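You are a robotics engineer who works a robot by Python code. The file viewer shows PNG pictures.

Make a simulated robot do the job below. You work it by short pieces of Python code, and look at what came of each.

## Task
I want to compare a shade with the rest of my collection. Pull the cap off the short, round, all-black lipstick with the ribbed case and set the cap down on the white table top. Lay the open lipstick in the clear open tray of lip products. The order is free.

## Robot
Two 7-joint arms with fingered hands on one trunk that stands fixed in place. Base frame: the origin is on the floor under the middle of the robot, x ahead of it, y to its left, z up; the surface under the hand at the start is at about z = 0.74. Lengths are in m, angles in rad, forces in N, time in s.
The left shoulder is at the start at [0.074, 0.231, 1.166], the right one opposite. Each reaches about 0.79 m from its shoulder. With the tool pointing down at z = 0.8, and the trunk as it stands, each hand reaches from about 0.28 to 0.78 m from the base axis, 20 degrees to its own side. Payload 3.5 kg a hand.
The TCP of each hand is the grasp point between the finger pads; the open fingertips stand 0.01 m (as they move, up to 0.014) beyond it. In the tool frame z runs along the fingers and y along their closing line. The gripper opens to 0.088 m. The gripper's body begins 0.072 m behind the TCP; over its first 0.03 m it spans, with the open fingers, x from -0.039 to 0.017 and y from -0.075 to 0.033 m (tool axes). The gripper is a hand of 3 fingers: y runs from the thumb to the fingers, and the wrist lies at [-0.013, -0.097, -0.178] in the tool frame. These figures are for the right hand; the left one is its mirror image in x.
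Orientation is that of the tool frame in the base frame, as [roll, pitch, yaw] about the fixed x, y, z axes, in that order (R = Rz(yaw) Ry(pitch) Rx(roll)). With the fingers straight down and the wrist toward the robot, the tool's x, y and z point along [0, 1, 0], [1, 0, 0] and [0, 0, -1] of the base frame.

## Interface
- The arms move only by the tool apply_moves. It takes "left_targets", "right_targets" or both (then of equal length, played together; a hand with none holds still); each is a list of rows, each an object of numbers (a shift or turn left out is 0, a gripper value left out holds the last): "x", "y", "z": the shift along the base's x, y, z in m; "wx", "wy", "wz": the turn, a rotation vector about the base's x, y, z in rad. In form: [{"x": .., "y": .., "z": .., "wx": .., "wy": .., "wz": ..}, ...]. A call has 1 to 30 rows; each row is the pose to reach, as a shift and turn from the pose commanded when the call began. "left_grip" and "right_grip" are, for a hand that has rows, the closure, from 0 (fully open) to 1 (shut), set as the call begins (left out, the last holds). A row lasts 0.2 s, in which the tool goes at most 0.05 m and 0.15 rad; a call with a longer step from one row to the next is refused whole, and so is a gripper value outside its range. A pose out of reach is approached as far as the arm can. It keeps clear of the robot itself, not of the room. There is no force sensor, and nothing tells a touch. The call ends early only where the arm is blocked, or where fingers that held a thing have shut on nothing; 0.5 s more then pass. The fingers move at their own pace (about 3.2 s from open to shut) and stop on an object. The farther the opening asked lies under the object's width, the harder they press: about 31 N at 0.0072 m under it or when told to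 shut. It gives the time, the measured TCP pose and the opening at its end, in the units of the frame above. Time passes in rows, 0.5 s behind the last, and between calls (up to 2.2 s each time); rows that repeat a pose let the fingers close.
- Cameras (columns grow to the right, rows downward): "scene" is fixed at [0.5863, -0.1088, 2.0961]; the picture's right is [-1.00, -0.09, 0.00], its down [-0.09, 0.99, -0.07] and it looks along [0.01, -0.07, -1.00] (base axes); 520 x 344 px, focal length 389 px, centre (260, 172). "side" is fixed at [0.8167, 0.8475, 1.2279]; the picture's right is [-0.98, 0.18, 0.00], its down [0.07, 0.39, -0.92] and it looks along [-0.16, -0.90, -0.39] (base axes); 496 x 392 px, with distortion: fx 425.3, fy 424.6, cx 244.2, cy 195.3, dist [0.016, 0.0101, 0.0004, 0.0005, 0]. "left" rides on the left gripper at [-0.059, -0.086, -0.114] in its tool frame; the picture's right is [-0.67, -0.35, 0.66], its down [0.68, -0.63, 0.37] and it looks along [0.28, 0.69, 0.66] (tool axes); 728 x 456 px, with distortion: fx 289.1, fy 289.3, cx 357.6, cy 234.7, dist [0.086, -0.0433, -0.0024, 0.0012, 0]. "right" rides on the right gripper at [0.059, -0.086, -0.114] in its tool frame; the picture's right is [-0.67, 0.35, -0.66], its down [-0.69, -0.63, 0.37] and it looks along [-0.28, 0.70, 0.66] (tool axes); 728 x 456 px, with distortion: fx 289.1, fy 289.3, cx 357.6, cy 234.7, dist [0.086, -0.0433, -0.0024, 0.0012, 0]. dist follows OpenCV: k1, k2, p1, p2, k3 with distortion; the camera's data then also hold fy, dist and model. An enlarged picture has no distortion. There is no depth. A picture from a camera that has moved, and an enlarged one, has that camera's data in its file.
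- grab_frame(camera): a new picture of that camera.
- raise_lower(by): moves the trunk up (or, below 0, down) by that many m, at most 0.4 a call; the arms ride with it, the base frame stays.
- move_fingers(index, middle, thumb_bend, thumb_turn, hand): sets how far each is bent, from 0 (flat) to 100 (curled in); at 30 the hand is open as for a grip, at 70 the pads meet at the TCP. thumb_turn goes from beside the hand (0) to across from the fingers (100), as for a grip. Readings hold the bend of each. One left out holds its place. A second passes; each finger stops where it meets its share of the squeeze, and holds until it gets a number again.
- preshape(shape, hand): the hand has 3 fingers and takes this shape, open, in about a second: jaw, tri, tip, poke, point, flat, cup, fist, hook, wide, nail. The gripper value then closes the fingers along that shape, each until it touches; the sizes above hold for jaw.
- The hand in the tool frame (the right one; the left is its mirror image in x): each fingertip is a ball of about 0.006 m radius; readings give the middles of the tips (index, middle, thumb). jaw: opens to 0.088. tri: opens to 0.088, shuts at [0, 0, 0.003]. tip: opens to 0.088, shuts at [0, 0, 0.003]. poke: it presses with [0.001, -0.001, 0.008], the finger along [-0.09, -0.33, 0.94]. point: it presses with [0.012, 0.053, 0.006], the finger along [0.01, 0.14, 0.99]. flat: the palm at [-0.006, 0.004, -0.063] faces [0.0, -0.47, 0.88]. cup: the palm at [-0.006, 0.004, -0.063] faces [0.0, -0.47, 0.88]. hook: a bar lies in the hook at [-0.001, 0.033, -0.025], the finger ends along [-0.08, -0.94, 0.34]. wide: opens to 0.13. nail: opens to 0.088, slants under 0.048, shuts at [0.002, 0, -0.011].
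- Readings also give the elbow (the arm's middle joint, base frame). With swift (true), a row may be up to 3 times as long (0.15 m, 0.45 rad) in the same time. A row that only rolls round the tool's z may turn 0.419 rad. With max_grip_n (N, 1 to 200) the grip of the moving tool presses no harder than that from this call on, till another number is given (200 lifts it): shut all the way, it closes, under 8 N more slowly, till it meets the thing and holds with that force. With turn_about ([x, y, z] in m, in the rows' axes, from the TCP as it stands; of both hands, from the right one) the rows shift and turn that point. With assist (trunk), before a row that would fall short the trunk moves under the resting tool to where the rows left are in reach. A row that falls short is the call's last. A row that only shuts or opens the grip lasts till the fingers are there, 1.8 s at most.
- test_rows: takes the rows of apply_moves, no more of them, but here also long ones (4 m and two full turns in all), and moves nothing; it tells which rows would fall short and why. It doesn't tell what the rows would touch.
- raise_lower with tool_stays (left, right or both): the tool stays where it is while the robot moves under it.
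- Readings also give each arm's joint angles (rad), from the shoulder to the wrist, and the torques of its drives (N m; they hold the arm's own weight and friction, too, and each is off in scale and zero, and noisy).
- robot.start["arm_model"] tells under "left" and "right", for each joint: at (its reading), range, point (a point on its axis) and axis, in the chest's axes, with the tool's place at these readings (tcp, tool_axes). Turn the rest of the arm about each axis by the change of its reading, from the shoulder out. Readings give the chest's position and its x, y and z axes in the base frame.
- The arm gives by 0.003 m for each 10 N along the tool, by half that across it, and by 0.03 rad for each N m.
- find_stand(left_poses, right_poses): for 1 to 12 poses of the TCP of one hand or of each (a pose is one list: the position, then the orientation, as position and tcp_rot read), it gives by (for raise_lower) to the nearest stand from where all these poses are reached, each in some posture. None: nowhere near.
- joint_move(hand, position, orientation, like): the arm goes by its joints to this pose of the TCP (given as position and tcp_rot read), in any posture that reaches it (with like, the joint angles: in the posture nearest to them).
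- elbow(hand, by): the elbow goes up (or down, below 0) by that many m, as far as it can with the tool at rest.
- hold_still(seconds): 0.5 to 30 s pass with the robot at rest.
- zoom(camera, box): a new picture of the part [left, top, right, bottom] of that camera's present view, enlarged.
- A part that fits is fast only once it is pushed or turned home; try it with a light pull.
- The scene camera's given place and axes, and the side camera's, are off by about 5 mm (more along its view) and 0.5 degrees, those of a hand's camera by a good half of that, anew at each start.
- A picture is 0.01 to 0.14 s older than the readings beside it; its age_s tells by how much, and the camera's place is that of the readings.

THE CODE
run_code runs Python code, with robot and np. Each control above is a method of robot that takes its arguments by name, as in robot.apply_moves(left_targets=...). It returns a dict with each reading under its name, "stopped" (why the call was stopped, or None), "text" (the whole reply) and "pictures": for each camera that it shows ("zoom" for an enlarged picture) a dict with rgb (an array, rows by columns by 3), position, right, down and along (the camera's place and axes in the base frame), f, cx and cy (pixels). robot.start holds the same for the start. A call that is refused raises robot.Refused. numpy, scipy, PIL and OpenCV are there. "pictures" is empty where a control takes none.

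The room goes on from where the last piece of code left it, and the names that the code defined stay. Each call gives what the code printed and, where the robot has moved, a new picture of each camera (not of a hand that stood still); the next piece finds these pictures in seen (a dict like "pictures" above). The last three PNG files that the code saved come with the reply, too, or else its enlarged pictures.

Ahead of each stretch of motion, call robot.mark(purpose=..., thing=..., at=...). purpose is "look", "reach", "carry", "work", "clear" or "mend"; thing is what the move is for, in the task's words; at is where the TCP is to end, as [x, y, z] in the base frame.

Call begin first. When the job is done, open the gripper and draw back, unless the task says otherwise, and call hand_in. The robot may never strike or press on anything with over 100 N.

Request:
begin()

```text
The code runs in /workdir/runs/start0.
clock: 0.0
left_position: [0.465, -0.0471, 1.1545]
left_tcp_rot: [-3.139, -0.001, 1.571]
left_grip_width: 0.0876
left_shape: jaw
left_bend: [30.0, 30.0, 30.0, 97.0]
left_fingertips: [[-0.0048, 0.0492, 0.0019], [0.0091, 0.0507, 0.003], [0.0002, -0.0498, 0.0021]]
left_joint angles: [2.286, 0.668, -1.45, 1.716, -2.15, 1.761, -2.131]
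left_joint torques: [11.04, 4.67, 5.17, -2.92, -0.28, -0.15, 0.04]
left_elbow: [0.3218, 0.2536, 1.3412]
right_position: [0.3793, -0.4133, 1.0125]
right_tcp_rot: [-3.14, 0.0, 1.57]
right_grip_width: 0.0878
right_shape: jaw
right_bend: [30.0, 30.0, 30.0, 97.0]
right_fingertips: [[0.0044, 0.0494, 0.0017], [-0.009, 0.0503, 0.0033], [-0.0003, -0.0495, 0.0004]]
right_joint angles: [-0.543, 1.52, 0.845, 2.257, 1.749, -1.347, 0.953]
right_joint torques: [2.09, 7.83, 5.09, -1.82, -0.13, 0.27, -0.02]
right_elbow: [0.0182, -0.5407, 1.1527]
trunk travel left (down, up): [-0.219, 0.236]
chest position: [0.0175, -0.0011, 1.142]
chest axes: [[0.9888, 0.0004, -0.1495], [-0.0002, 1.0, 0.0017], [0.1495, -0.0017, 0.9888]]
at 0 s; pictures: scene, right, left, side
```

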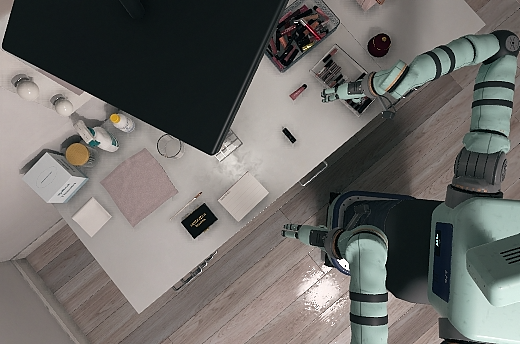

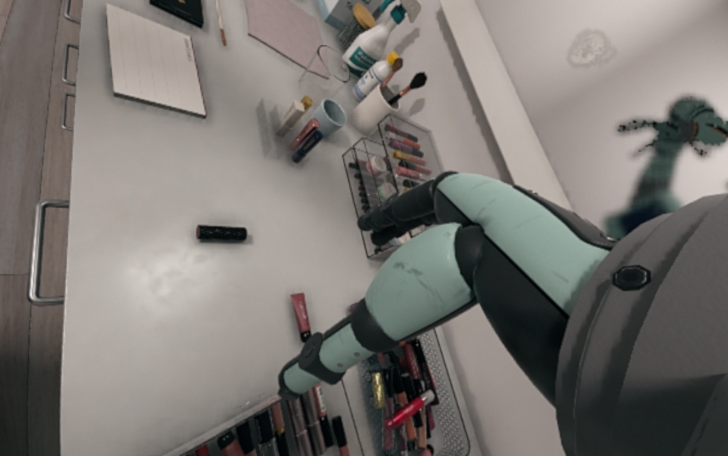

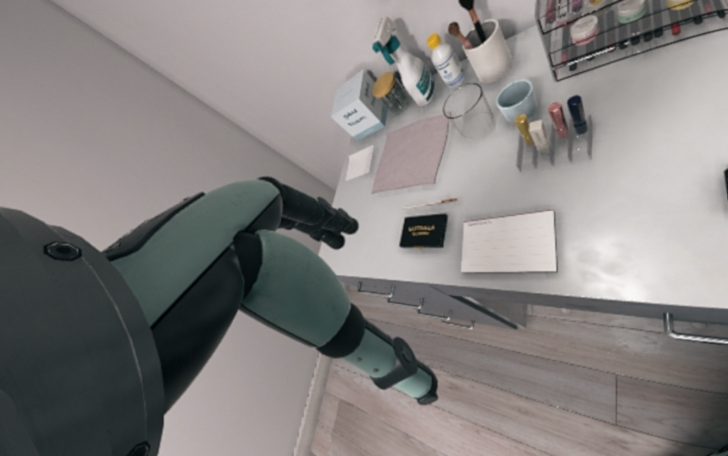

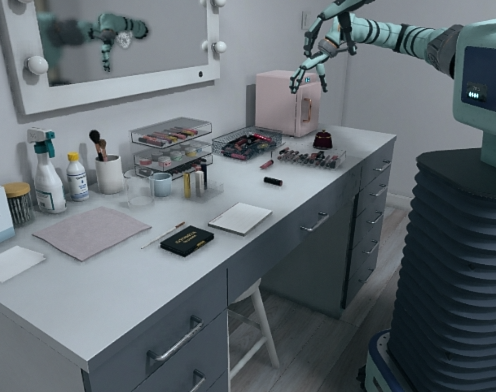

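```python
from PIL import Image
import cv2
print(robot.start.keys())
print(robot.start['arm_model'])
for k,v in robot.start['pictures'].items():
    print(k,{a:(b if a!='rgb' else b.shape) for a,b in v.items()})
def Z(cam,box,name=None):
    r=robot.zoom(camera=cam,box=box)
    p=r['pictures']['zoom']
    if name: Image.fromarray(p['rgb']).save(name)
    return p
z1=Z('scene',[250,0,410,160],'a.png')
z2=Z('right',[180,200,270,270],'b.png')
z3=Z('side',[200,110,360,210],'c.png')
print({a:(b if a!='rgb' else b.shape) for a,b in z1.items()})
```

```text
dict_keys(['stopped', 'text', 'clock', 'left_position', 'left_tcp_rot', 'left_grip_width', 'left_shape', 'left_bend', 'left_fingertips', 'left_joint angles', 'left_joint torques', 'left_elbow', 'right_position', 'right_tcp_rot', 'right_grip_width', 'right_shape', 'right_bend', 'right_fingertips', 'right_joint angles', 'right_joint torques', 'right_elbow', 'trunk travel left (down, up)', 'chest position', 'chest axes', 'pictures', 'arm_model'])
{'left': {'at': [2.28621, 0.66864, -1.45107, 1.71583, -2.15025, 1.76174, -2.1314], 'range': [[-1.15192, 2.96706], [-0.40143, 2.56563], [-2.56563, 2.56563], [0.03491, 2.51327], [-2.86234, 2.86234], [-2.86234, 2.86234], [-3.00197, 3.00197]], 'point': [[0.0372, 0.175, 0.0006], [0.0522, 0.2327, 0.032], [0.1157, 0.2475, 0.0946], [0.2693, 0.2539, 0.2417], [0.2982, 0.1635, 0.256], [0.3153, -0.0297, 0.244], [0.3547, -0.0298, 0.2055]], 'axis': [[0.0004, -0.9558, -0.2939], [-0.6576, -0.2217, 0.72], [-0.7026, -0.1645, -0.6924], [0.6854, 0.1054, -0.7205], [-0.088, 0.9942, 0.0617], [0.1548, 0.4626, 0.8729], [-0.7153, 0.0019, 0.6988]], 'slides': [False, False, False, False, False, False, False], 'tcp': [0.4379, -0.0429, 0.0828], 'tool_axes': [[0.0001, 1.0, -0.0026], [0.9886, 0.0003, 0.1507], [0.1507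, -0.0026, -0.9886]]}, 'right': {'at': [-0.54245, 1.52036, 0.84526, 2.25758, 1.74865, -1.3467, 0.9526], 'range': [[-1.15192, 2.96706], [-0.40143, 2.56563], [-2.56563, 2.56563], [0.03491, 2.51327], [-2.86234, 2.86234], [-2.86234, 2.86234], [-3.00197, 3.00197]], 'point': [[0.0372, -0.1711, 0.0012], [0.0269, -0.2376, 0.004], [0.0108, -0.3265, 0.0038], [0.0003, -0.5388, 0.0128], [0.0894, -0.5187, 0.0419], [0.2512, -0.4227, 0.0912], [0.2905, -0.4229, 0.0527]], 'axis': [[-0.0009, -0.9548, 0.2971], [-0.8576, 0.1536, 0.4909], [-0.1775, -0.9841, -0.0021], [-0.3212, 0.0559, 0.9453], [0.8319, 0.4937, 0.2535], [0.851, -0.5013, 0.1567], [0.7152, -0.0021, -0.6989]], 'slides': [False, False, False, False, False, False, False], 'tcp': [0.3737, -0.4105, -0.0701], 'tool_axes': [[-0.0001, 1.0, -0.0031], [0.9886, 0.0005, 0.1506], [0.1506, -0.003, -0.9886]]}}
scene {'position': array([ 0.5863, -0.1088,  2.0961]), 'right': array([-0.9963, -0.0864,  0.    ]), 'down': array([-0.0862,  0.9938, -0.0695]), 'along': array([ 0.006 , -0.0693, -0.9976]), 'f': 388.8, 'cx': 260.0, 'cy': 172.0, 'age_s': 0.034, 'rgb': (344, 520, 3)}
right {'position': array([ 0.292 , -0.3556,  1.1276]), 'right': array([ 0.3501, -0.6694,  0.6553]), 'down': array([-0.6284, -0.6866, -0.3655]), 'along': array([ 0.6946, -0.2838, -0.6611]), 'f': 289.1, 'cx': 357.6, 'cy': 234.7, 'fy': 289.3, 'dist': array([ 0.086 , -0.0433, -0.0024,  0.0012,  0.    ]), 'model': 'radial', 'age_s': 0.03, 'rgb': (456, 728, 3)}
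left {'position': array([ 0.3781, -0.1052,  1.2707]), 'right': array([-0.3491, -0.6691, -0.6562]), 'down': array([-0.6303,  0.6858, -0.3639]), 'along': array([ 0.6935,  0.2865, -0.661 ]), 'f': 289.1, 'cx': 357.6, 'cy': 234.7, 'fy': 289.3, 'dist': array([ 0.086 , -0.0433, -0.0024,  0.0012,  0.    ]), 'model': 'radial', 'age_s': 0.03, 'rgb': (456, 728, 3)}
side {'position': array([0.8167, 0.8475, 1.2279]), 'right': array([-0.984 ,  0.1783,  0.    ]), 'down': array([ 0.0703,  0.3878, -0.919 ]), 'along': array([-0.1639, -0.9043, -0.3942]), 'f': 425.3, 'cx': 244.2, 'cy': 195.3, 'fy': 424.6, 'dist': array([0.016 , 0.0101, 0.0004, 0.0005, 0.    ]), 'model': 'radial', 'age_s': 0.04, 'rgb': (392, 496, 3)}
{'position': array([ 0.5863, -0.1088,  2.0961]), 'right': array([-0.9963, -0.0864,  0.    ]), 'down': array([-0.0862,  0.9938, -0.0695]), 'along': array([ 0.006 , -0.0693, -0.9976]), 'f': 835.9, 'cx': 109.5, 'cy': 369.8, 'age_s': 0.034, 'rgb': (344, 520, 3)}
at 0 s; pictures: a.png, b.png, c.png
```

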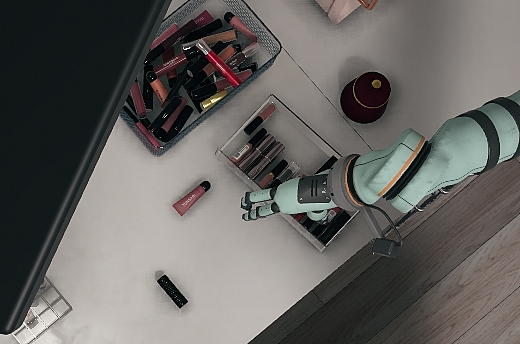

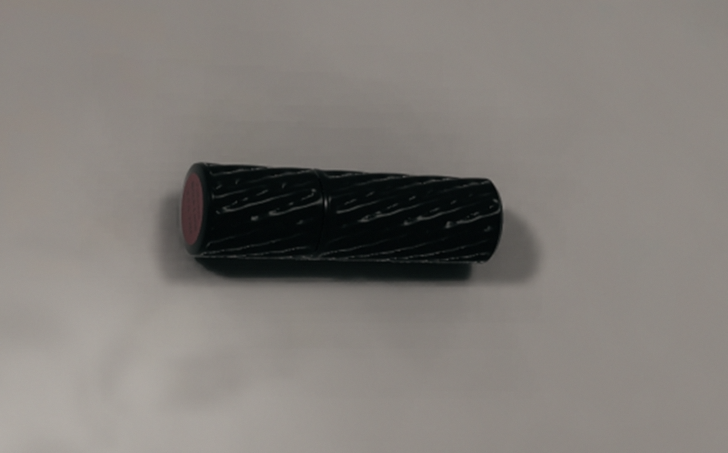

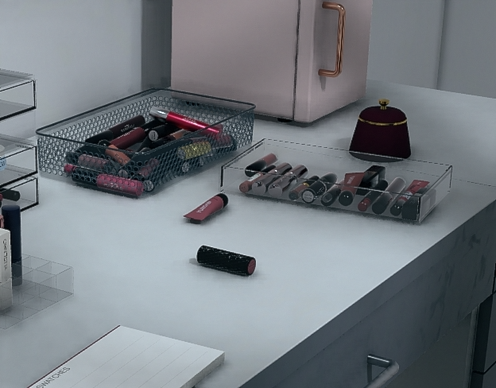

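```python
zs=Z('scene',[268,120,313,150],'a.png')
zl=Z('left',[480,70,620,180],'b.png')
zd=Z('side',[253,165,293,197],'c.png')
```

```text
at 0 s; pictures: a.png, b.png, c.png
```

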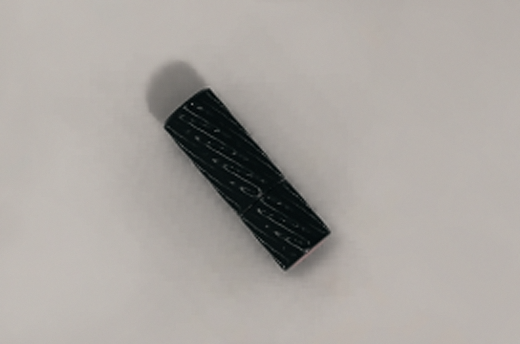

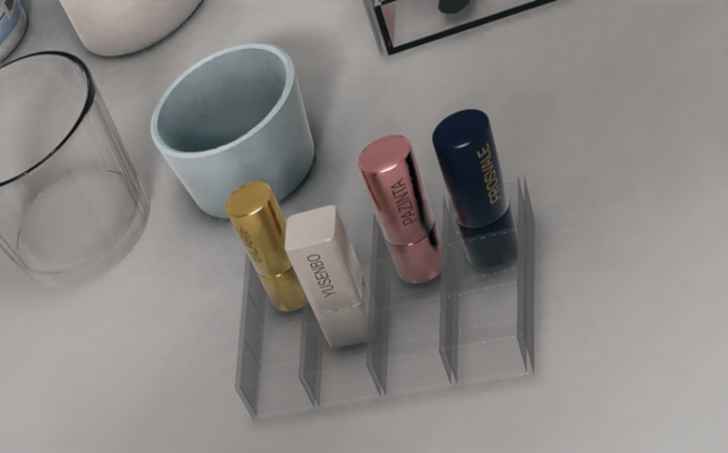

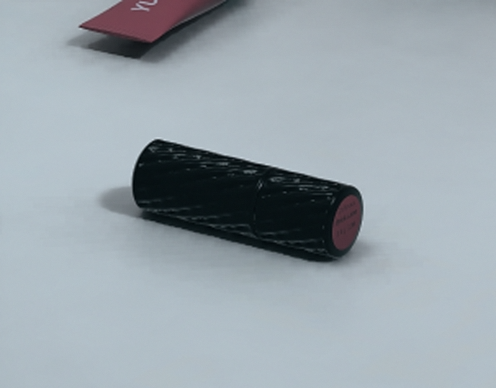

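```python
zt=Z('scene',[300,40,400,120],'a.png')
ztr=Z('right',[130,340,380,456],'b.png')
ztd=Z('side',[272,130,352,185],'c.png')
```

```text
at 0 s; pictures: a.png, b.png, c.png
```

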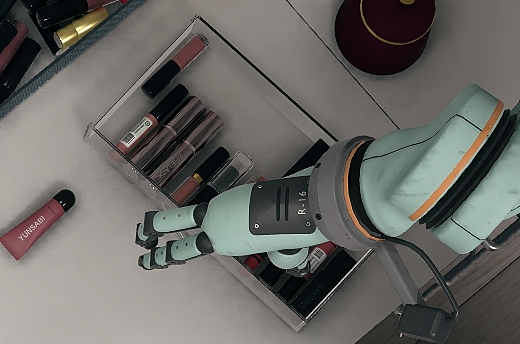

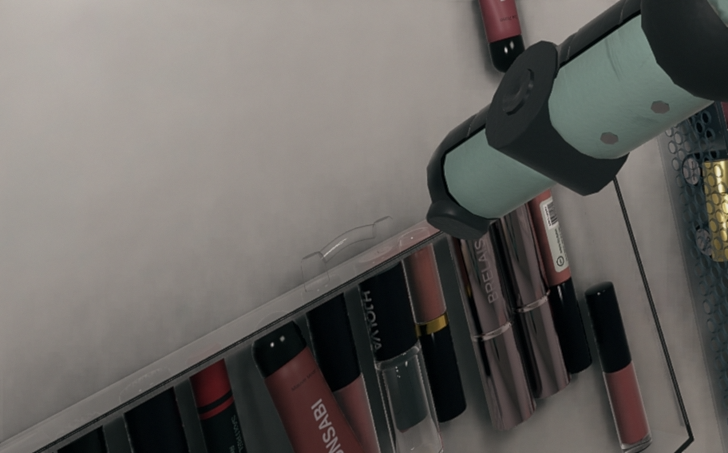

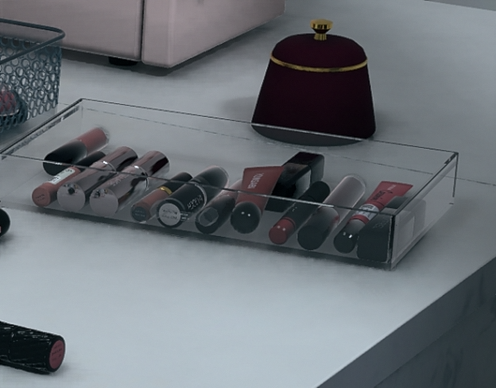

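```python
np.set_printoptions(precision=4,suppress=True,linewidth=160)
from scipy.spatial.transform import Rotation as Rot
def ray(p,u,v):
    f=p['f'];fy=p.get('fy',f)
    x=(u-p['cx'])/f;y=(v-p['cy'])/fy
    if 'dist' in p:
        K=np.array([[f,0,p['cx']],[0,fy,p['cy']],[0,0,1]])
        x,y=cv2.undistortPoints(np.array([[[u,v]]],float),K,np.array(p['dist']))[0,0]
    d=np.array(p['along'])+x*np.array(p['right'])+y*np.array(p['down'])
    return np.array(p['position']),d/np.linalg.norm(d)
def onz(p,u,v,z):
    o,d=ray(p,u,v);return o+d*(z-o[2])/d[2]
def proj(p,X):
    d=np.array(X)-p['position'];z=d@p['along']
    x=d@p['right']/z;y=d@p['down']/z
    if 'dist' in p:
        k1,k2,p1,p2,k3=p['dist'];r2=x*x+y*y;s=1+k1*r2+k2*r2*r2
        x,y=x*s+2*p1*x*y+p2*(r2+2*x*x),y*s+p1*(r2+2*y*y)+2*p2*x*y
    return np.array([p['cx']+p['f']*x,p['cy']+p.get('fy',p['f'])*y])
def tri(*obs):
    A=np.zeros((3,3));b=np.zeros(3);R=[ray(*o) for o in obs]
    for o,d in R:
        M=np.eye(3)-np.outer(d,d);A+=M;b+=M@o
    X=np.linalg.solve(A,b)
    return X,[float(np.linalg.norm(np.cross(X-o,d))) for o,d in R]
# base end centre
print('base end',tri((z2,192,209),(zd,348,224),(zs,308,252)))
print('base end',tri((z2,192,209),(zd,348,224)))
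print('base end',tri((z2,192,209),(zs,308,252)))
print('cap end',tri((z2,492,220),(zd,148,175),(zs,187,108)))
for z in (0.745,0.75,0.755):
    a=onz(zs,308,252,z);b=onz(zs,187,108,z);s=onz(zs,262,197,z)
    print(z,a,b,s,np.linalg.norm(b-a),np.linalg.norm(s-a),np.degrees(np.arctan2(*(b-a)[[1,0]])),np.linalg.norm(onz(zs,285,271,z)-onz(zs,330,233,z)))
    a=onz(z2,192,209,z);b=onz(z2,492,220,z)
    print('  right',a,b,np.linalg.norm(b-a),np.degrees(np.arctan2(*(b-a)[[1,0]])))
    a=onz(zd,348,224,z);b=onz(zd,148,175,z)
    print('  side',a,b,np.linalg.norm(b-a),np.degrees(np.arctan2(*(b-a)[[1,0]])))
# tray corners top
print('tray A',tri((zt,91,124),(ztd,1,153)))
print('tray B',tri((zt,197,16),(ztd,81,99)))
print('tray C',tri((zt,305,323),(ztd,394,214)))
for (u,v) in [(91,124),(197,16),(305,323)]: print(onz(zt,u,v,0.78))
print(onz(ztd,458,152,0.78))
S=robot.start['pictures']
for (u,v) in [(139,313),(384,112),(21,178)]: print(onz(S['scene'],u,v,0.74))
Z('scene',[200,80,340,200],'a.png')
Z('side',[270,0,400,110],'b.png')
Z('side',[0,0,260,200],'c.png')
```

```text
base end (array([ 0.4853, -0.3217,  0.7469]), [0.0026676537006505145, 0.004382605044105924, 0.004649436574818586])
base end (array([ 0.4865, -0.3248,  0.7462]), [0.0024173798925652846, 0.0024173798925651723])
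base end (array([ 0.4836, -0.3211,  0.7445]), [0.0030023635420619683, 0.0030023635420618395])
cap end (array([ 0.5271, -0.3634,  0.7477]), [0.0031789415594177025, 0.004855494891266219, 0.00608325486124591])
0.745 [ 0.4825 -0.3182  0.745 ] [ 0.523  -0.3593  0.745 ] [ 0.4979 -0.3338  0.745 ] 0.05766860464082875 0.021953473273192362 -45.431723011566305 0.01810383850690976
  right [ 0.4846 -0.3238  0.745 ] [ 0.528  -0.3666  0.745 ] 0.060915702023950795 -44.605026910413585
  side [ 0.4871 -0.331   0.745 ] [ 0.5295 -0.3739  0.745 ] 0.060362872829635775 -45.339689773315534
0.75 [ 0.4829 -0.3174  0.75  ] [ 0.5232 -0.3583  0.75  ] [ 0.4982 -0.333   0.75  ] 0.057455191108740686 0.02187223031089056 -45.431723011566305 0.01803684184305474
  right [ 0.4821 -0.3243  0.75  ] [ 0.5249 -0.3665  0.75  ] 0.06011962646169328 -44.60502691041358
  side [ 0.4905 -0.3188  0.75  ] [ 0.5325 -0.3613  0.75  ] 0.05973786896931642 -45.339689773315314
0.755 [ 0.4833 -0.3166  0.755 ] [ 0.5234 -0.3574  0.755 ] [ 0.4985 -0.3322  0.755 ] 0.05724177757665262 0.02179098734858868 -45.431723011566305 0.017969845179199716
  right [ 0.4796 -0.3247  0.755 ] [ 0.5218 -0.3663  0.755 ] 0.05932355089943565 -44.6050269104136
  side [ 0.4939 -0.3066  0.755 ] [ 0.5354 -0.3486  0.755 ] 0.059112865108997145 -45.33968977331532
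tray A (array([ 0.4533, -0.5748,  0.7731]), [0.003653712532162138, 0.0036537125321621207])
tray B (array([ 0.3768, -0.6717,  0.774 ]), [0.0058569271854675515, 0.005856927185467673])
tray C (array([ 0.2709, -0.4275,  0.7742]), [0.004537027745232393, 0.0045370277452324494])
[ 0.4505 -0.5715  0.78  ]
[ 0.3721 -0.6677  0.78  ]
[ 0.268  -0.4247  0.78  ]
[ 0.2058 -0.5093  0.78  ]
[0.9639 0.3128 0.74  ]
[ 0.1762 -0.4526  0.74  ]
[ 1.4243 -0.11    0.74  ]
at 0 s; pictures: a.png, b.png, c.png
```

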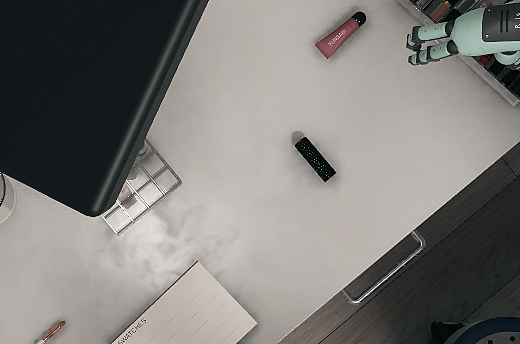

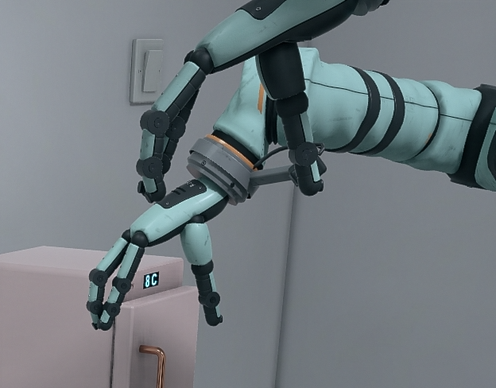

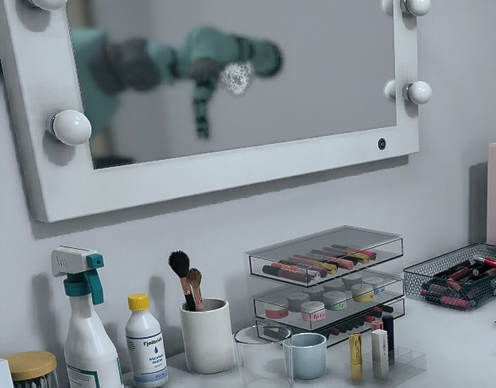

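```python
def Rm(rpy): return Rot.from_euler('xyz',rpy).as_matrix()
def rpy(R): return Rot.from_matrix(R).as_euler('xyz')
def Rdown(ydeg):
    a=np.radians(ydeg);y=np.array([np.cos(a),np.sin(a),0]);z=np.array([0,0,-1.]);return np.c_[np.cross(y,z),y,z]
def Rup(ydeg):  # right hand, tool x down
    a=np.radians(ydeg);y=np.array([np.cos(a),np.sin(a),0]);x=np.array([0,0,-1.]);return np.c_[x,y,np.cross(x,y)]
st=robot.start
cmd={h:(np.array(st[h+'_position']),Rm(st[h+'_tcp_rot'])) for h in('left','right')}
def row(h,p,R):
    p0,R0=cmd[h];d=np.array(p)-p0;w=Rot.from_matrix(R@R0.T).as_rotvec()
    return dict(x=float(d[0]),y=float(d[1]),z=float(d[2]),wx=float(w[0]),wy=float(w[1]),wz=float(w[2]))
AM=st['arm_model']
def fk(h,q,r=st,allp=False):
    m=AM[h];T=np.eye(4);pts=[]
    for i in range(7):
        ax=np.array(m['axis'][i]);ax/=np.linalg.norm(ax);pt=np.array(m['point'][i])
        pts.append(T[:3,:3]@pt+T[:3,3])
        Rr=Rot.from_rotvec(ax*(q[i]-m['at'][i])).as_matrix()
        Ti=np.eye(4);Ti[:3,:3]=Rr;Ti[:3,3]=pt-Rr@pt;T=T@Ti
    C=np.array(r['chest axes']).T;c=np.array(r['chest position'])
    p=c+C@(T[:3,:3]@np.array(m['tcp'])+T[:3,3]);R=C@T[:3,:3]@np.array(m['tool_axes']).T
    if allp: return p,R,np.array([c+C@x for x in pts])
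    return p,R
print(fk('right',st['right_joint angles'],allp=True))
G=np.array([0.490,-0.328,0.753])
for yd,H in [(45,[0.52,-0.25,0.89]),(65,[0.50,-0.24,0.89]),(85,[0.50,-0.24,0.89]),(65,[0.50,-0.24,0.95])]:
    rows=[row('right',G+[0,0,0.06],Rdown(45)),row('right',G,Rdown(45)),row('right',G+[0,0,0.05],Rdown(45)),row('right',H,Rup(yd)),row('right',[0.33,-0.59,0.85],Rdown(51)),row('right',[0.33,-0.59,0.76],Rdown(51))]
    print(yd,H,robot.test_rows(right_targets=rows)['text'])
for yd in(-30,-45,-70):
  for P in ([0.513,-0.225,0.765],[0.53,-0.255,0.765]):
    rows=[row('left',[0.50,-0.24,0.98],Rdown(yd)),row('left',[0.50,-0.24,0.92],Rdown(yd)),row('left',np.array(P)+[0,0,0.05],Rdown(yd)),row('left',P,Rdown(yd))]
    print(yd,P,robot.test_rows(left_targets=rows)['text'])
```

```text
(array([ 0.3765, -0.4116,  1.0158]), array([[ 0.0005,  1.    ,  0.0001],
       [ 1.    , -0.0006, -0.0006],
       [-0.0007,  0.0001, -1.    ]]), array([[ 0.0545, -0.1722,  1.1373],
       [ 0.0447, -0.2387,  1.1415],
       [ 0.0288, -0.3276,  1.1436],
       [ 0.0197, -0.5399,  1.1536],
       [ 0.1122, -0.5199,  1.1691],
       [ 0.2796, -0.4241,  1.1937],
       [ 0.3127, -0.4242,  1.1497]]))
45 [0.52, -0.25, 0.89] every row is in reach
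right fingertips at the last pose, as now bent (base frame): [[0.355, -0.548, 0.76], [0.366, -0.556, 0.759], [0.297, -0.629, 0.761]]
65 [0.5, -0.24, 0.89] every row is in reach
right fingertips at the last pose, as now bent (base frame): [[0.355, -0.548, 0.76], [0.366, -0.556, 0.759], [0.297, -0.629, 0.761]]
85 [0.5, -0.24, 0.89] every row is in reach
right fingertips at the last pose, as now bent (base frame): [[0.355, -0.548, 0.76], [0.366, -0.556, 0.759], [0.297, -0.629, 0.761]]
65 [0.5, -0.24, 0.95] every row is in reach
right fingertips at the last pose, as now bent (base frame): [[0.355, -0.548, 0.76], [0.366, -0.556, 0.759], [0.297, -0.629, 0.761]]
-30 [0.513, -0.225, 0.765] every row is in reach
left fingertips at the last pose, as now bent (base frame): [[0.552, -0.252, 0.766], [0.56, -0.241, 0.765], [0.469, -0.199, 0.766]]
-30 [0.53, -0.255, 0.765] left hand would fall short: row 3, 4 (row 3: the arm would meet the robot's body; short by 0.049 m and 0.0 rad; the last pose is in reach with the trunk moved by -0.1 m; with assist the robot looks for a place from which the rows are in reach)
left fingertips at the last pose, as now bent (base frame): [[0.569, -0.282, 0.766], [0.577, -0.271, 0.765], [0.486, -0.229, 0.766]]
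-45 [0.513, -0.225, 0.765] every row is in reach
left fingertips at the last pose, as now bent (base frame): [[0.543, -0.262, 0.766], [0.554, -0.253, 0.765], [0.477, -0.188, 0.766]]
-45 [0.53, -0.255, 0.765] left hand would fall short: row 3, 4 (row 3: the arm would meet the robot's body; short by 0.025 m and 0.0 rad; the last pose is in reach with the trunk moved by -0.1 m; with assist the robot looks for a place from which the rows are in reach)
left fingertips at the last pose, as now bent (base frame): [[0.56, -0.292, 0.766], [0.571, -0.283, 0.765], [0.494, -0.218, 0.766]]
-70 [0.513, -0.225, 0.765] left hand would fall short: row 1, 2, 3, 4 (row 1: joint 7 at its end (1 is at the shoulder); short by 0.035 m and 0.175 rad; the last pose is in reach with the trunk moved by -0.1 m; with assist the robot looks for a place from which the rows are in reach)
left fingertips at the last pose, as now bent (base frame): [[0.524, -0.271, 0.766], [0.537, -0.267, 0.765], [0.495, -0.177, 0.766]]
-70 [0.53, -0.255, 0.765] left hand would fall short: row 1, 2, 3, 4 (row 1: joint 7 at its end (1 is at the shoulder); short by 0.035 m and 0.175 rad; the last pose is in reach with the trunk moved by -0.15 m; with assist the robot looks for a place from which the rows are in reach)
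left fingertips at the last pose, as now bent (base frame): [[0.541, -0.301, 0.766], [0.554, -0.297, 0.765], [0.512, -0.207, 0.766]]
at 0 s; pictures: scene, side
```

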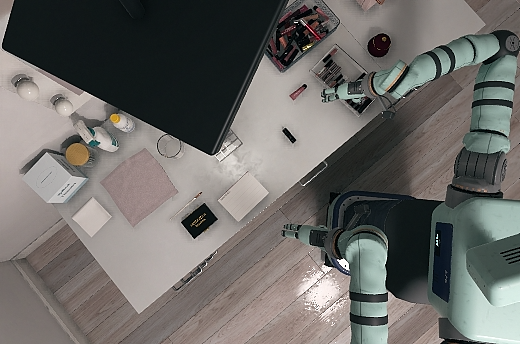

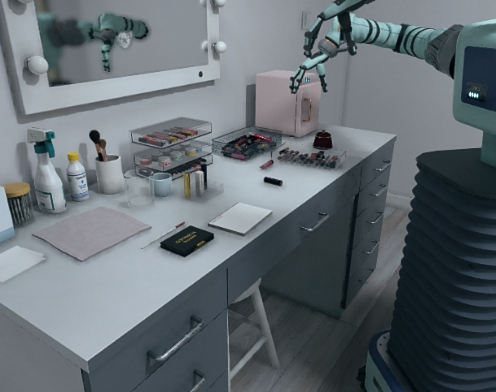

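```python
def zat(cam,pic,X,w=120):
    u,v=proj(pic,X);H,W=pic['rgb'].shape[:2];h=w*H/W
    u=np.clip(u,w/2,W-w/2);v=np.clip(v,h/2,H-h/2)
    return Z(cam,[float(u-w/2),float(v-h/2),float(u+w/2),float(v+h/2)])
F={'n1':onz(S['scene'],269,193,0.745),'n2':onz(S['scene'],248,171,0.745),'n3':onz(S['scene'],218,201,0.745),'n4':onz(S['scene'],239,222,0.745),
   't1':onz(zt,0,240,0.742),'t2':onz(zt,18,261,0.742)}
print(F)
ZZ={}
def crop(p,X,s=60,k=2):
    u,v=np.round(proj(p,X)).astype(int)
    im=Image.fromarray(p['rgb']).crop((u-s,v-s,u+s,v+s)).resize((2*s*k,2*s*k),Image.BICUBIC)
    return im,(u-s,v-s)
sheet=Image.new('RGB',(240*6,240*4));OFF={}
for j,cam in enumerate(['scene','side','right','left']):
    for i,(n,X) in enumerate(F.items()):
        u,v=proj(S[cam],X);H,W=S[cam]['rgb'].shape[:2]
        if 0<u<W and 0<v<H:
            ZZ[cam,n]=zat(cam,S[cam],X,W/6)
            im,OFF[cam,n]=crop(ZZ[cam,n],X);sheet.paste(im,(240*i,240*j))
sheet.save('a.png')
fr0=Z('right',[340,195,440,260],'b.png')
tr0=Z('right',[255,340,355,405],'c.png')
fl0=Z('left',[290,190,390,255])
tl0=Z('left',[370,345,470,410])
```

```text
{'n1': array([ 0.557 , -0.1326,  0.745 ]), 'n2': array([ 0.6364, -0.2025,  0.745 ]), 'n3': array([ 0.7307, -0.0897,  0.745 ]), 'n4': array([ 0.6517, -0.024 ,  0.745 ]), 't1': array([ 0.5136, -0.4812,  0.742 ]), 't2': array([ 0.4975, -0.465 ,  0.742 ])}
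at 0 s; pictures: a.png, b.png, c.png
```

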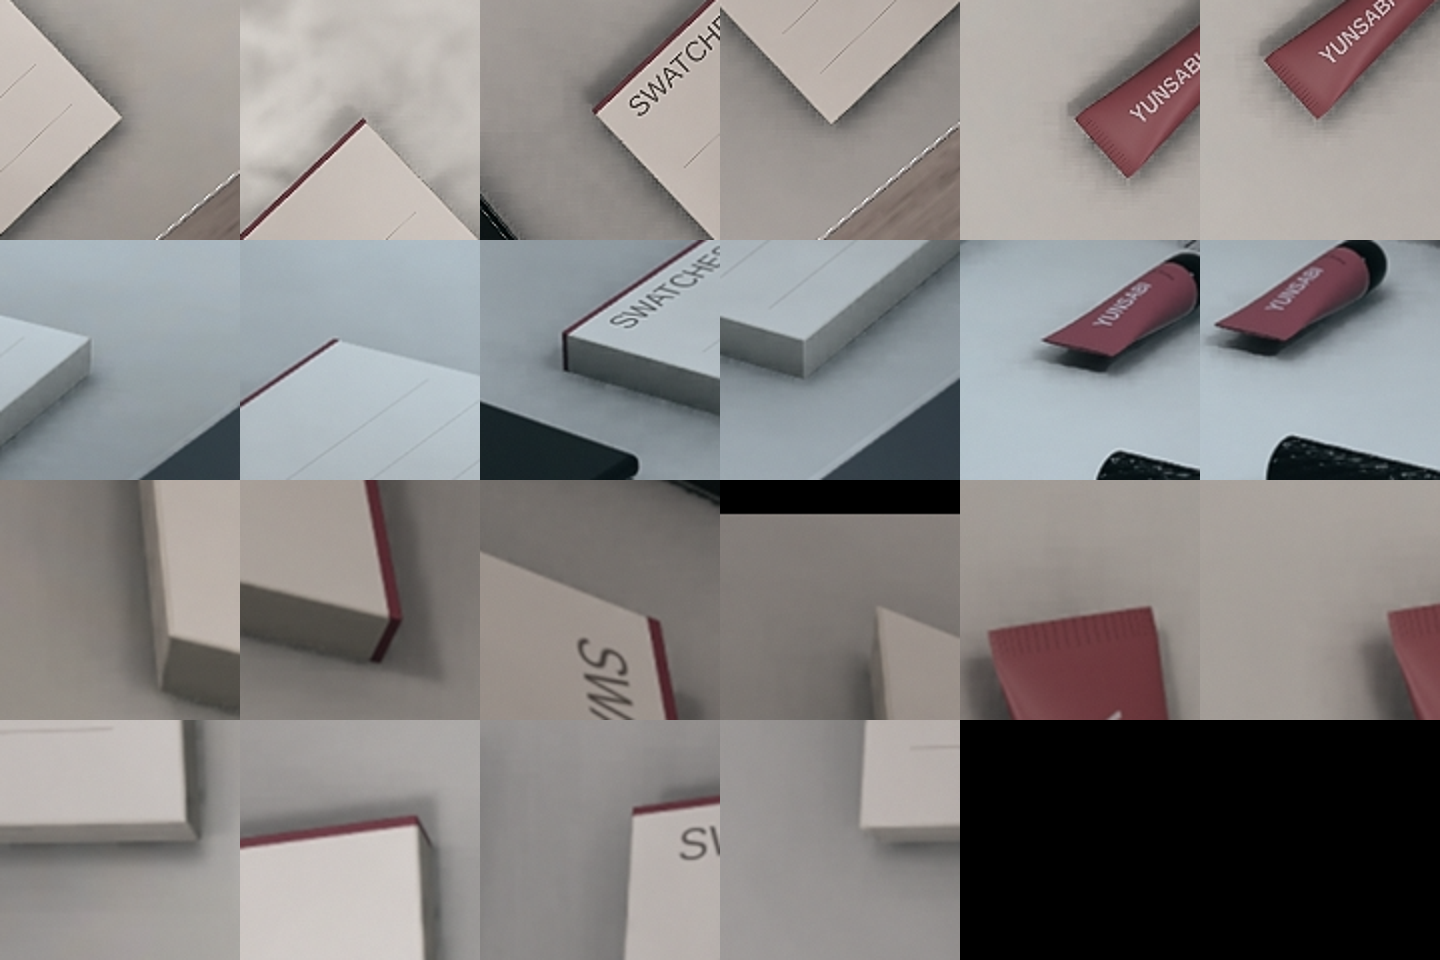

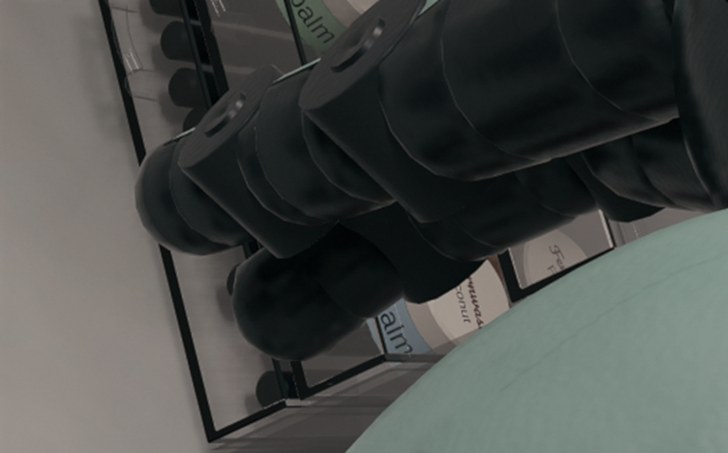

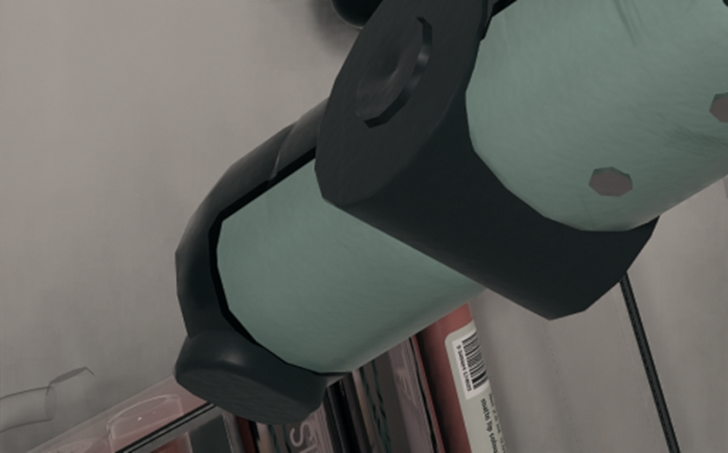

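```python
from scipy.optimize import least_squares
pts={'scene':{'n1':(122,118),'n2':(363,119),'n3':(593,110),'n4':(833,125),'t1':(1074,120),'t2':(1318,120)},
'side':{'n1':(91,338),'n2':(334,339),'n3':(562,333),'n4':(804,340),'t1':(1042,341),'t2':(1283,341),'n1b':(90,373),'n3b':(563,370),'n4b':(804,377)},
'right':{'n1':(170,636),'n2':(402,620),'n3':(659,620),'n4':(877,605),'t1':(1151,607),'t2':(1388,612),'n1b':(161,686),'n2b':(381,662)},
'left':{'n1':(185,821),'n2':(417,816),'n3':(633,808),'n4':(860,828),'n1b':(198,840)}}
OBS=[]  # (cam,pic,name,uv,toolR)
cams=['scene','side','right','left'];names=list(F)
for j,cam in enumerate(cams):
    for n,(u,v) in pts[cam].items():
        b=n[:2];i=names.index(b);o=OFF[cam,b]
        OBS.append((cam,ZZ[cam,b],n,np.array([o[0]+(u-240*i)/2,o[1]+(v-240*j)/2]),cmd[cam][1] if cam in cmd else np.eye(3),0))
OBS+= [('right',z2,'lab',np.array([192,209.]),cmd['right'][1],0),('side',zd,'lab',np.array([348,224.]),np.eye(3),0),('scene',zs,'lab',np.array([308,253.]),np.eye(3),0)]
def corr(p,par,Rt):
    q=dict(p);dR=Rot.from_rotvec(Rt@par[3:]).as_matrix()
    q['position']=p['position']+Rt@par[:3]
    for k in('right','down','along'):q[k]=dR@p[k]
    return q
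TIPS=[]
def BA(verbose=True):
    ns=sorted({o[2] for o in OBS});X0={n:tri(*[(o[1],*o[3]) for o in OBS if o[2]==n])[0] for n in ns}
    views=sorted({(o[0],o[5]) for o in OBS if o[0] in cmd})
    def unpack(x):
        C={c:x[6*i:6*i+6] for i,c in enumerate(cams)};X={n:x[24+3*i:27+3*i] for i,n in enumerate(ns)}
        k=24+3*len(ns);V={v:x[k+6*i:k+6*i+6] for i,v in enumerate(views)}
        return C,X,V,x[-1]
    def res(x):
        C,X,V,zt_=unpack(x);r=[]
        for cam,p,n,uv,Rt,vi in OBS:
            r+=list((proj(corr(p,C[cam]+V.get((cam,vi),0),Rt),X[n])-uv)/1.0)
        for cam,p,Xt,uv,Rt,sg in TIPS:
            d=np.linalg.norm(Xt-p['position'])
            r+=list((proj(corr(p,C[cam],Rt),Xt)-uv)*d/p['f']/sg)
        for c in cams:
            s=0.6 if c in cmd else 1
            r+=list(C[c][:3]/(0.004*s))+list(C[c][3:]/(0.006*s))
        for v in views: r+=list(V[v][:3]/0.0003)+list(V[v][3:]/0.001)
        for n in ns:
            if n.endswith('b') and n!='lab': r.append((X[n][2]-zt_)/0.0004)
        for n in('n2','n3','n4'): r.append((X[n][2]-X['n1'][2])/0.0002)
        return np.array(r)
    x0=np.r_[np.zeros(24),np.concatenate([X0[n] for n in ns]),np.zeros(6*len(views)),0.74]
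    s=least_squares(res,x0,x_scale=0.001,loss='soft_l1');C,X,V,zt_=unpack(s.x)
    sd=np.sqrt(np.diag(np.linalg.inv(s.jac.T@s.jac)))
    if verbose:
        print('rms',np.sqrt(np.mean(s.fun**2)),'max',np.abs(s.fun).max(),'table',zt_,sd[-1])
        for i,c in enumerate(cams):print(c,C[c],sd[6*i:6*i+6])
        for n in ns:print(n,X[n])
    return C,X,zt_
CAL,XF,ZT=BA()
def overlay(p,r,h,name=None,cal=True,cam=None,Rt=None):
    R=Rm(r[h+'_tcp_rot']);P=np.array(r[h+'_position']);cam=cam or h
    q=corr(p,CAL[cam],R if Rt is None else Rt) if cal else p
    im=p['rgb'].copy()
    for t in r[h+'_fingertips']:
        X=P+R@np.array(t);uv=proj(q,X);rad=0.006*q['f']/((X-q['position'])@q['along'])
        cv2.circle(im,tuple(int(a) for a in uv),int(rad),(255,0,0),1)
    if name:Image.fromarray(im).save(name)
    return im
Image.fromarray(np.vstack([np.hstack([overlay(fr0,st,'right'),overlay(tr0,st,'right')]),np.hstack([overlay(fl0,st,'left'),overlay(tl0,st,'left')])])).save('a.png')
```

```text
rms 0.3131006851312414 max 1.1001291364878512 table 0.7399911339161349 0.0026215655869100433
scene [-0.0004 -0.0003  0.0023 -0.0038  0.0015  0.0046] [0.0036 0.0037 0.0034 0.003  0.0029 0.0026]
side [-0.0021 -0.0009  0.0005  0.001   0.0049 -0.0033] [0.0034 0.0035 0.0031 0.0025 0.0034 0.0025]
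right [ 0.0001 -0.0001  0.0004  0.0027  0.0021  0.0011] [0.002  0.0019 0.0019 0.0029 0.0026 0.0024]
left [ 0.0003  0.001   0.0005 -0.001   0.0003  0.0002] [0.0019 0.0019 0.0019 0.0031 0.003  0.0026]
lab [ 0.481  -0.3235  0.7489]
n1 [ 0.5543 -0.1391  0.7484]
n1b [ 0.5544 -0.1389  0.74  ]
n2 [ 0.6336 -0.2081  0.7484]
n2b [ 0.6336 -0.2081  0.74  ]
n3 [ 0.7303 -0.0968  0.7484]
n3b [ 0.7303 -0.0962  0.74  ]
n4 [ 0.6509 -0.0279  0.7483]
n4b [ 0.651  -0.0278  0.74  ]
t1 [ 0.5147 -0.4868  0.7468]
t2 [ 0.4976 -0.4706  0.7466]
at 0 s; pictures: a.png
```

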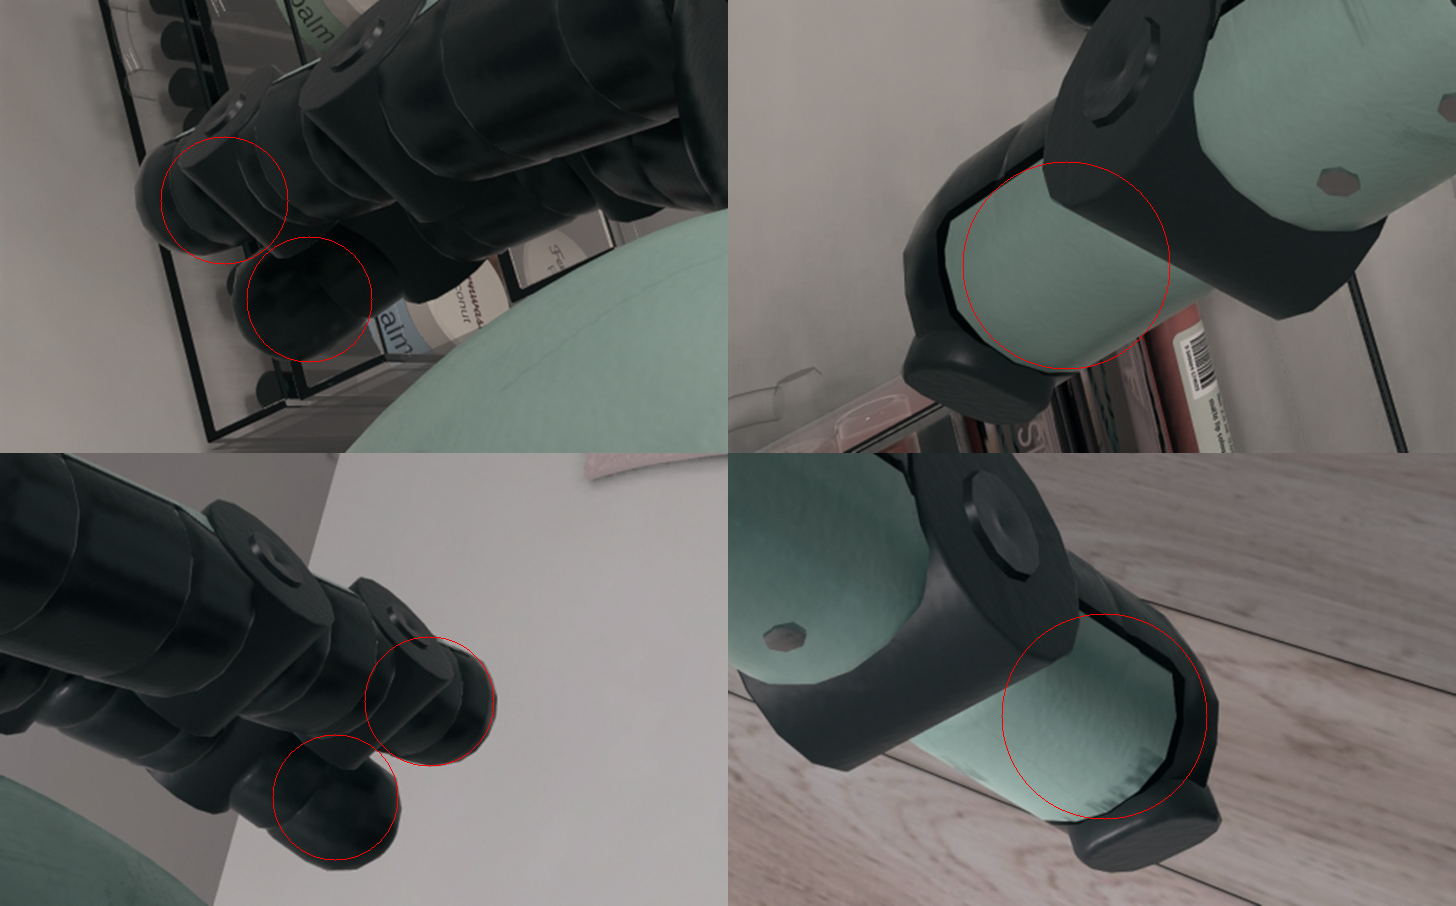

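```python
nom=np.array([[0.0047,0.0493,0.0019],[-0.009,0.0504,0.0031],[-0.0002,-0.0497,0.0012]])
for h,pf,pt,uvs in(('right',fr0,tr0,[(199,194),(295,298),(283,272)]),('left',fl0,tl0,[(433,250),(338,354),(383,265)])):
    P,R=cmd[h]
    for i in range(3):
        t=nom[i]*([1,1,1] if h=='right' else [-1,1,1])
        TIPS.append((h,pf if i<2 else pt,P+R@t,np.array(uvs[i],float),R,0.0005 if i<2 else 0.0007))
CAL,XF,ZT=BA()
I3=np.eye(3)
def circ(c,a,r,n=60):
    a=a/np.linalg.norm(a);u=np.cross(a,[0.3,0.5,0.81]);u/=np.linalg.norm(u);v=np.cross(a,u)
    return [c+r*(np.cos(t)*u+np.sin(t)*v) for t in np.linspace(0,2*np.pi,n)]
def drawcyl(q,b,a,ss,r,im=None):
    im=q['rgb'].copy() if im is None else im
    for s in ss:
        P=np.array([proj(q,x) for x in circ(b+a*s,a,r)])
        cv2.polylines(im,[np.round(P*16).astype(np.int32)],False,(0,255,0),1,cv2.LINE_AA,4)
    return im
qs=corr(zs,CAL['scene'],I3);zc=XF['lab'][2]
b=onz(qs,307.5,252,zc);e=onz(qs,186,106.5,zc);print(b,e,np.linalg.norm(e-b),np.degrees(np.arctan2(*(e-b)[[1,0]])))
ax=(e-b)/np.linalg.norm(e-b)
Image.fromarray(drawcyl(qs,b,ax,[0,0.022,0.058],0.009)).save('a.png')
Image.fromarray(drawcyl(corr(z2,CAL['right'],cmd['right'][1]),b,ax,[0,0.022,0.058],0.009)).save('b.png')
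Image.fromarray(drawcyl(corr(zd,CAL['side'],I3),b,ax,[0,0.022,0.058],0.009)).save('c.png')
```

```text
rms 0.36812341659393205 max 1.133531369222353 table 0.7397331461694325 0.0017598830364926462
scene [-0.0002 -0.0002  0.0036 -0.0046  0.001   0.0055] [0.0036 0.0037 0.0031 0.0028 0.0028 0.0024]
side [-0.0019 -0.0008  0.0006  0.0008  0.0046 -0.0024] [0.0032 0.0034 0.003  0.0024 0.0033 0.0022]
right [-0.0017  0.0011 -0.0003  0.0041  0.0024  0.0003] [0.0007 0.0007 0.0009 0.0029 0.0024 0.0021]
left [ 0.0006  0.0015  0.0002 -0.0013 -0.0017  0.0006] [0.0008 0.0008 0.0008 0.0025 0.0026 0.0024]
lab [ 0.482  -0.3249  0.7486]
n1 [ 0.5552 -0.1401  0.7481]
n1b [ 0.5553 -0.1399  0.7397]
n2 [ 0.6346 -0.2092  0.7482]
n2b [ 0.6346 -0.2093  0.7397]
n3 [ 0.7314 -0.0978  0.7482]
n3b [ 0.7314 -0.0971  0.7397]
n4 [ 0.6518 -0.0287  0.7481]
n4b [ 0.6519 -0.0287  0.7397]
t1 [ 0.5159 -0.4885  0.7465]
t2 [ 0.4988 -0.4723  0.7463]
[ 0.4823 -0.3254  0.7486] [ 0.5232 -0.3667  0.7486] 0.058182497823247414 -45.31807210000786
at 0 s; pictures: a.png, b.png, c.png
```

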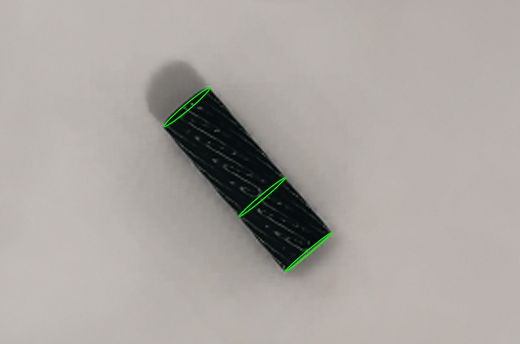

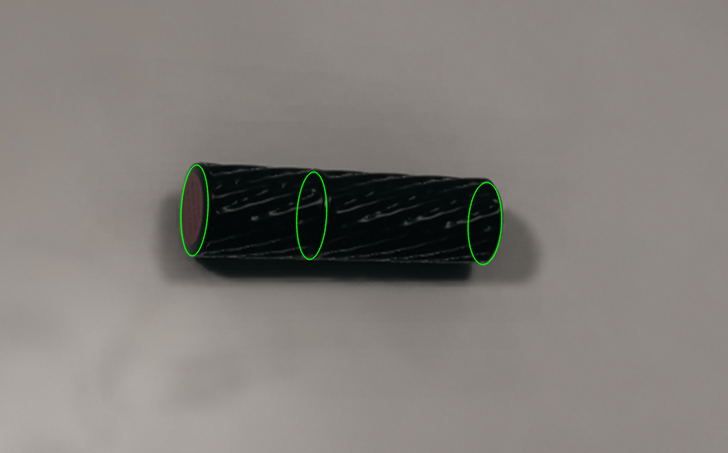

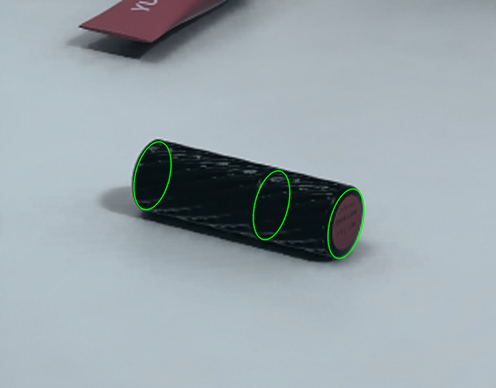

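```python
from math import comb
def ease(t): return 0.5-0.5*np.cos(np.pi*np.clip(t,0,1))
def path(h,p1,R1=None,via=(),n=10,rs=(0,1),ps=(0,1),frm=None):
    p0,R0=frm or cmd[h];R1=R0 if R1 is None else R1
    C=[p0]+[np.array(v,float) for v in via]+[np.array(p1,float)];m=len(C)-1
    w=Rot.from_matrix(R1@R0.T).as_rotvec();out=[]
    for i in range(1,n+1):
        t=i/n;s=ease((t-ps[0])/(ps[1]-ps[0]))
        p=sum(comb(m,k)*s**k*(1-s)**(m-k)*C[k] for k in range(m+1))
        out.append((p,Rot.from_rotvec(w*ease((t-rs[0])/(rs[1]-rs[0]))).as_matrix()@R0))
    return out
def rows(h,P): return [row(h,p,R) for p,R in P]
def steps(h,P):
    Q=[cmd[h]]+P
    return max(np.linalg.norm(a[0]-b[0]) for a,b in zip(Q,Q[1:])),max(Rot.from_matrix(a[1]@b[1].T).magnitude() for a,b in zip(Q,Q[1:]))
def show(r,hs=('left','right')):
    print('t',r['clock'],'stopped',r['stopped'],'chest',r.get('chest position'))
    for h in hs:
        p=np.array(r[h+'_position']);R=Rm(r[h+'_tcp_rot'])
        print(h,p,'err',p-cmd[h][0],Rot.from_matrix(R@cmd[h][1].T).as_rotvec(),'w',r[h+'_grip_width'],r[h+'_bend'])
        print('  tips',r[h+'_fingertips'],'\n  q',r[h+'_joint angles'],'\n  tau',r[h+'_joint torques'],'elbow',r[h+'_elbow'])
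def go(left=None,right=None,**kw):
    global last
    a={}
    if left:a['left_targets']=rows('left',left)
    if right:a['right_targets']=rows('right',right)
    last=r=robot.apply_moves(**a,**kw)
    if left:cmd['left']=left[-1]
    if right:cmd['right']=right[-1]
    show(r,[h for h,x in(('left',left),('right',right)) if x])
    if r['stopped']:print(r['text'])
    return r
LB=b.copy();LA=ax.copy()
G=LB+LA*0.0085;G[2]=0.7535
RG=Rdown(44.7)
P=path('right',G+[0,0,0.04],RG,via=[G+[0,0,0.16]],n=13,rs=(0,0.85))
print(steps('right',P),robot.test_rows(right_targets=rows('right',P))['text'])
robot.mark(purpose='reach',thing='short round all-black ribbed lipstick',at=[float(x) for x in G])
r1=go(right=P,right_grip=0.6)
```

```text
(np.float64(0.0318909662754267), 0.11063990142569925) every row is in reach
right fingertips at the last pose, as now bent (base frame): [[0.517, -0.293, 0.794], [0.528, -0.302, 0.793], [0.451, -0.366, 0.795]]
t 4.1 stopped None chest [0.0175, -0.0032, 1.1434]
right [ 0.4857 -0.3313  0.7953] err [-0.0025  0.0001  0.0018] [0.0054 0.0003 0.002 ] w 0.0355 [54.0, 54.0, 53.0, 100.0]
  tips [[0.0047, 0.0229, 0.0031], [-0.0086, 0.0232, 0.0035], [0.0001, -0.0231, 0.0025]] 
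  q [0.412, 1.129, -0.424, 1.7, 1.691, -1.04, -0.195] 
  tau [6.99, 9.98, 5.53, 0.77, 0.21, 0.39, -0.03] elbow [0.1531, -0.4983, 1.0119]
at 4 s; pictures: scene, right, side
```

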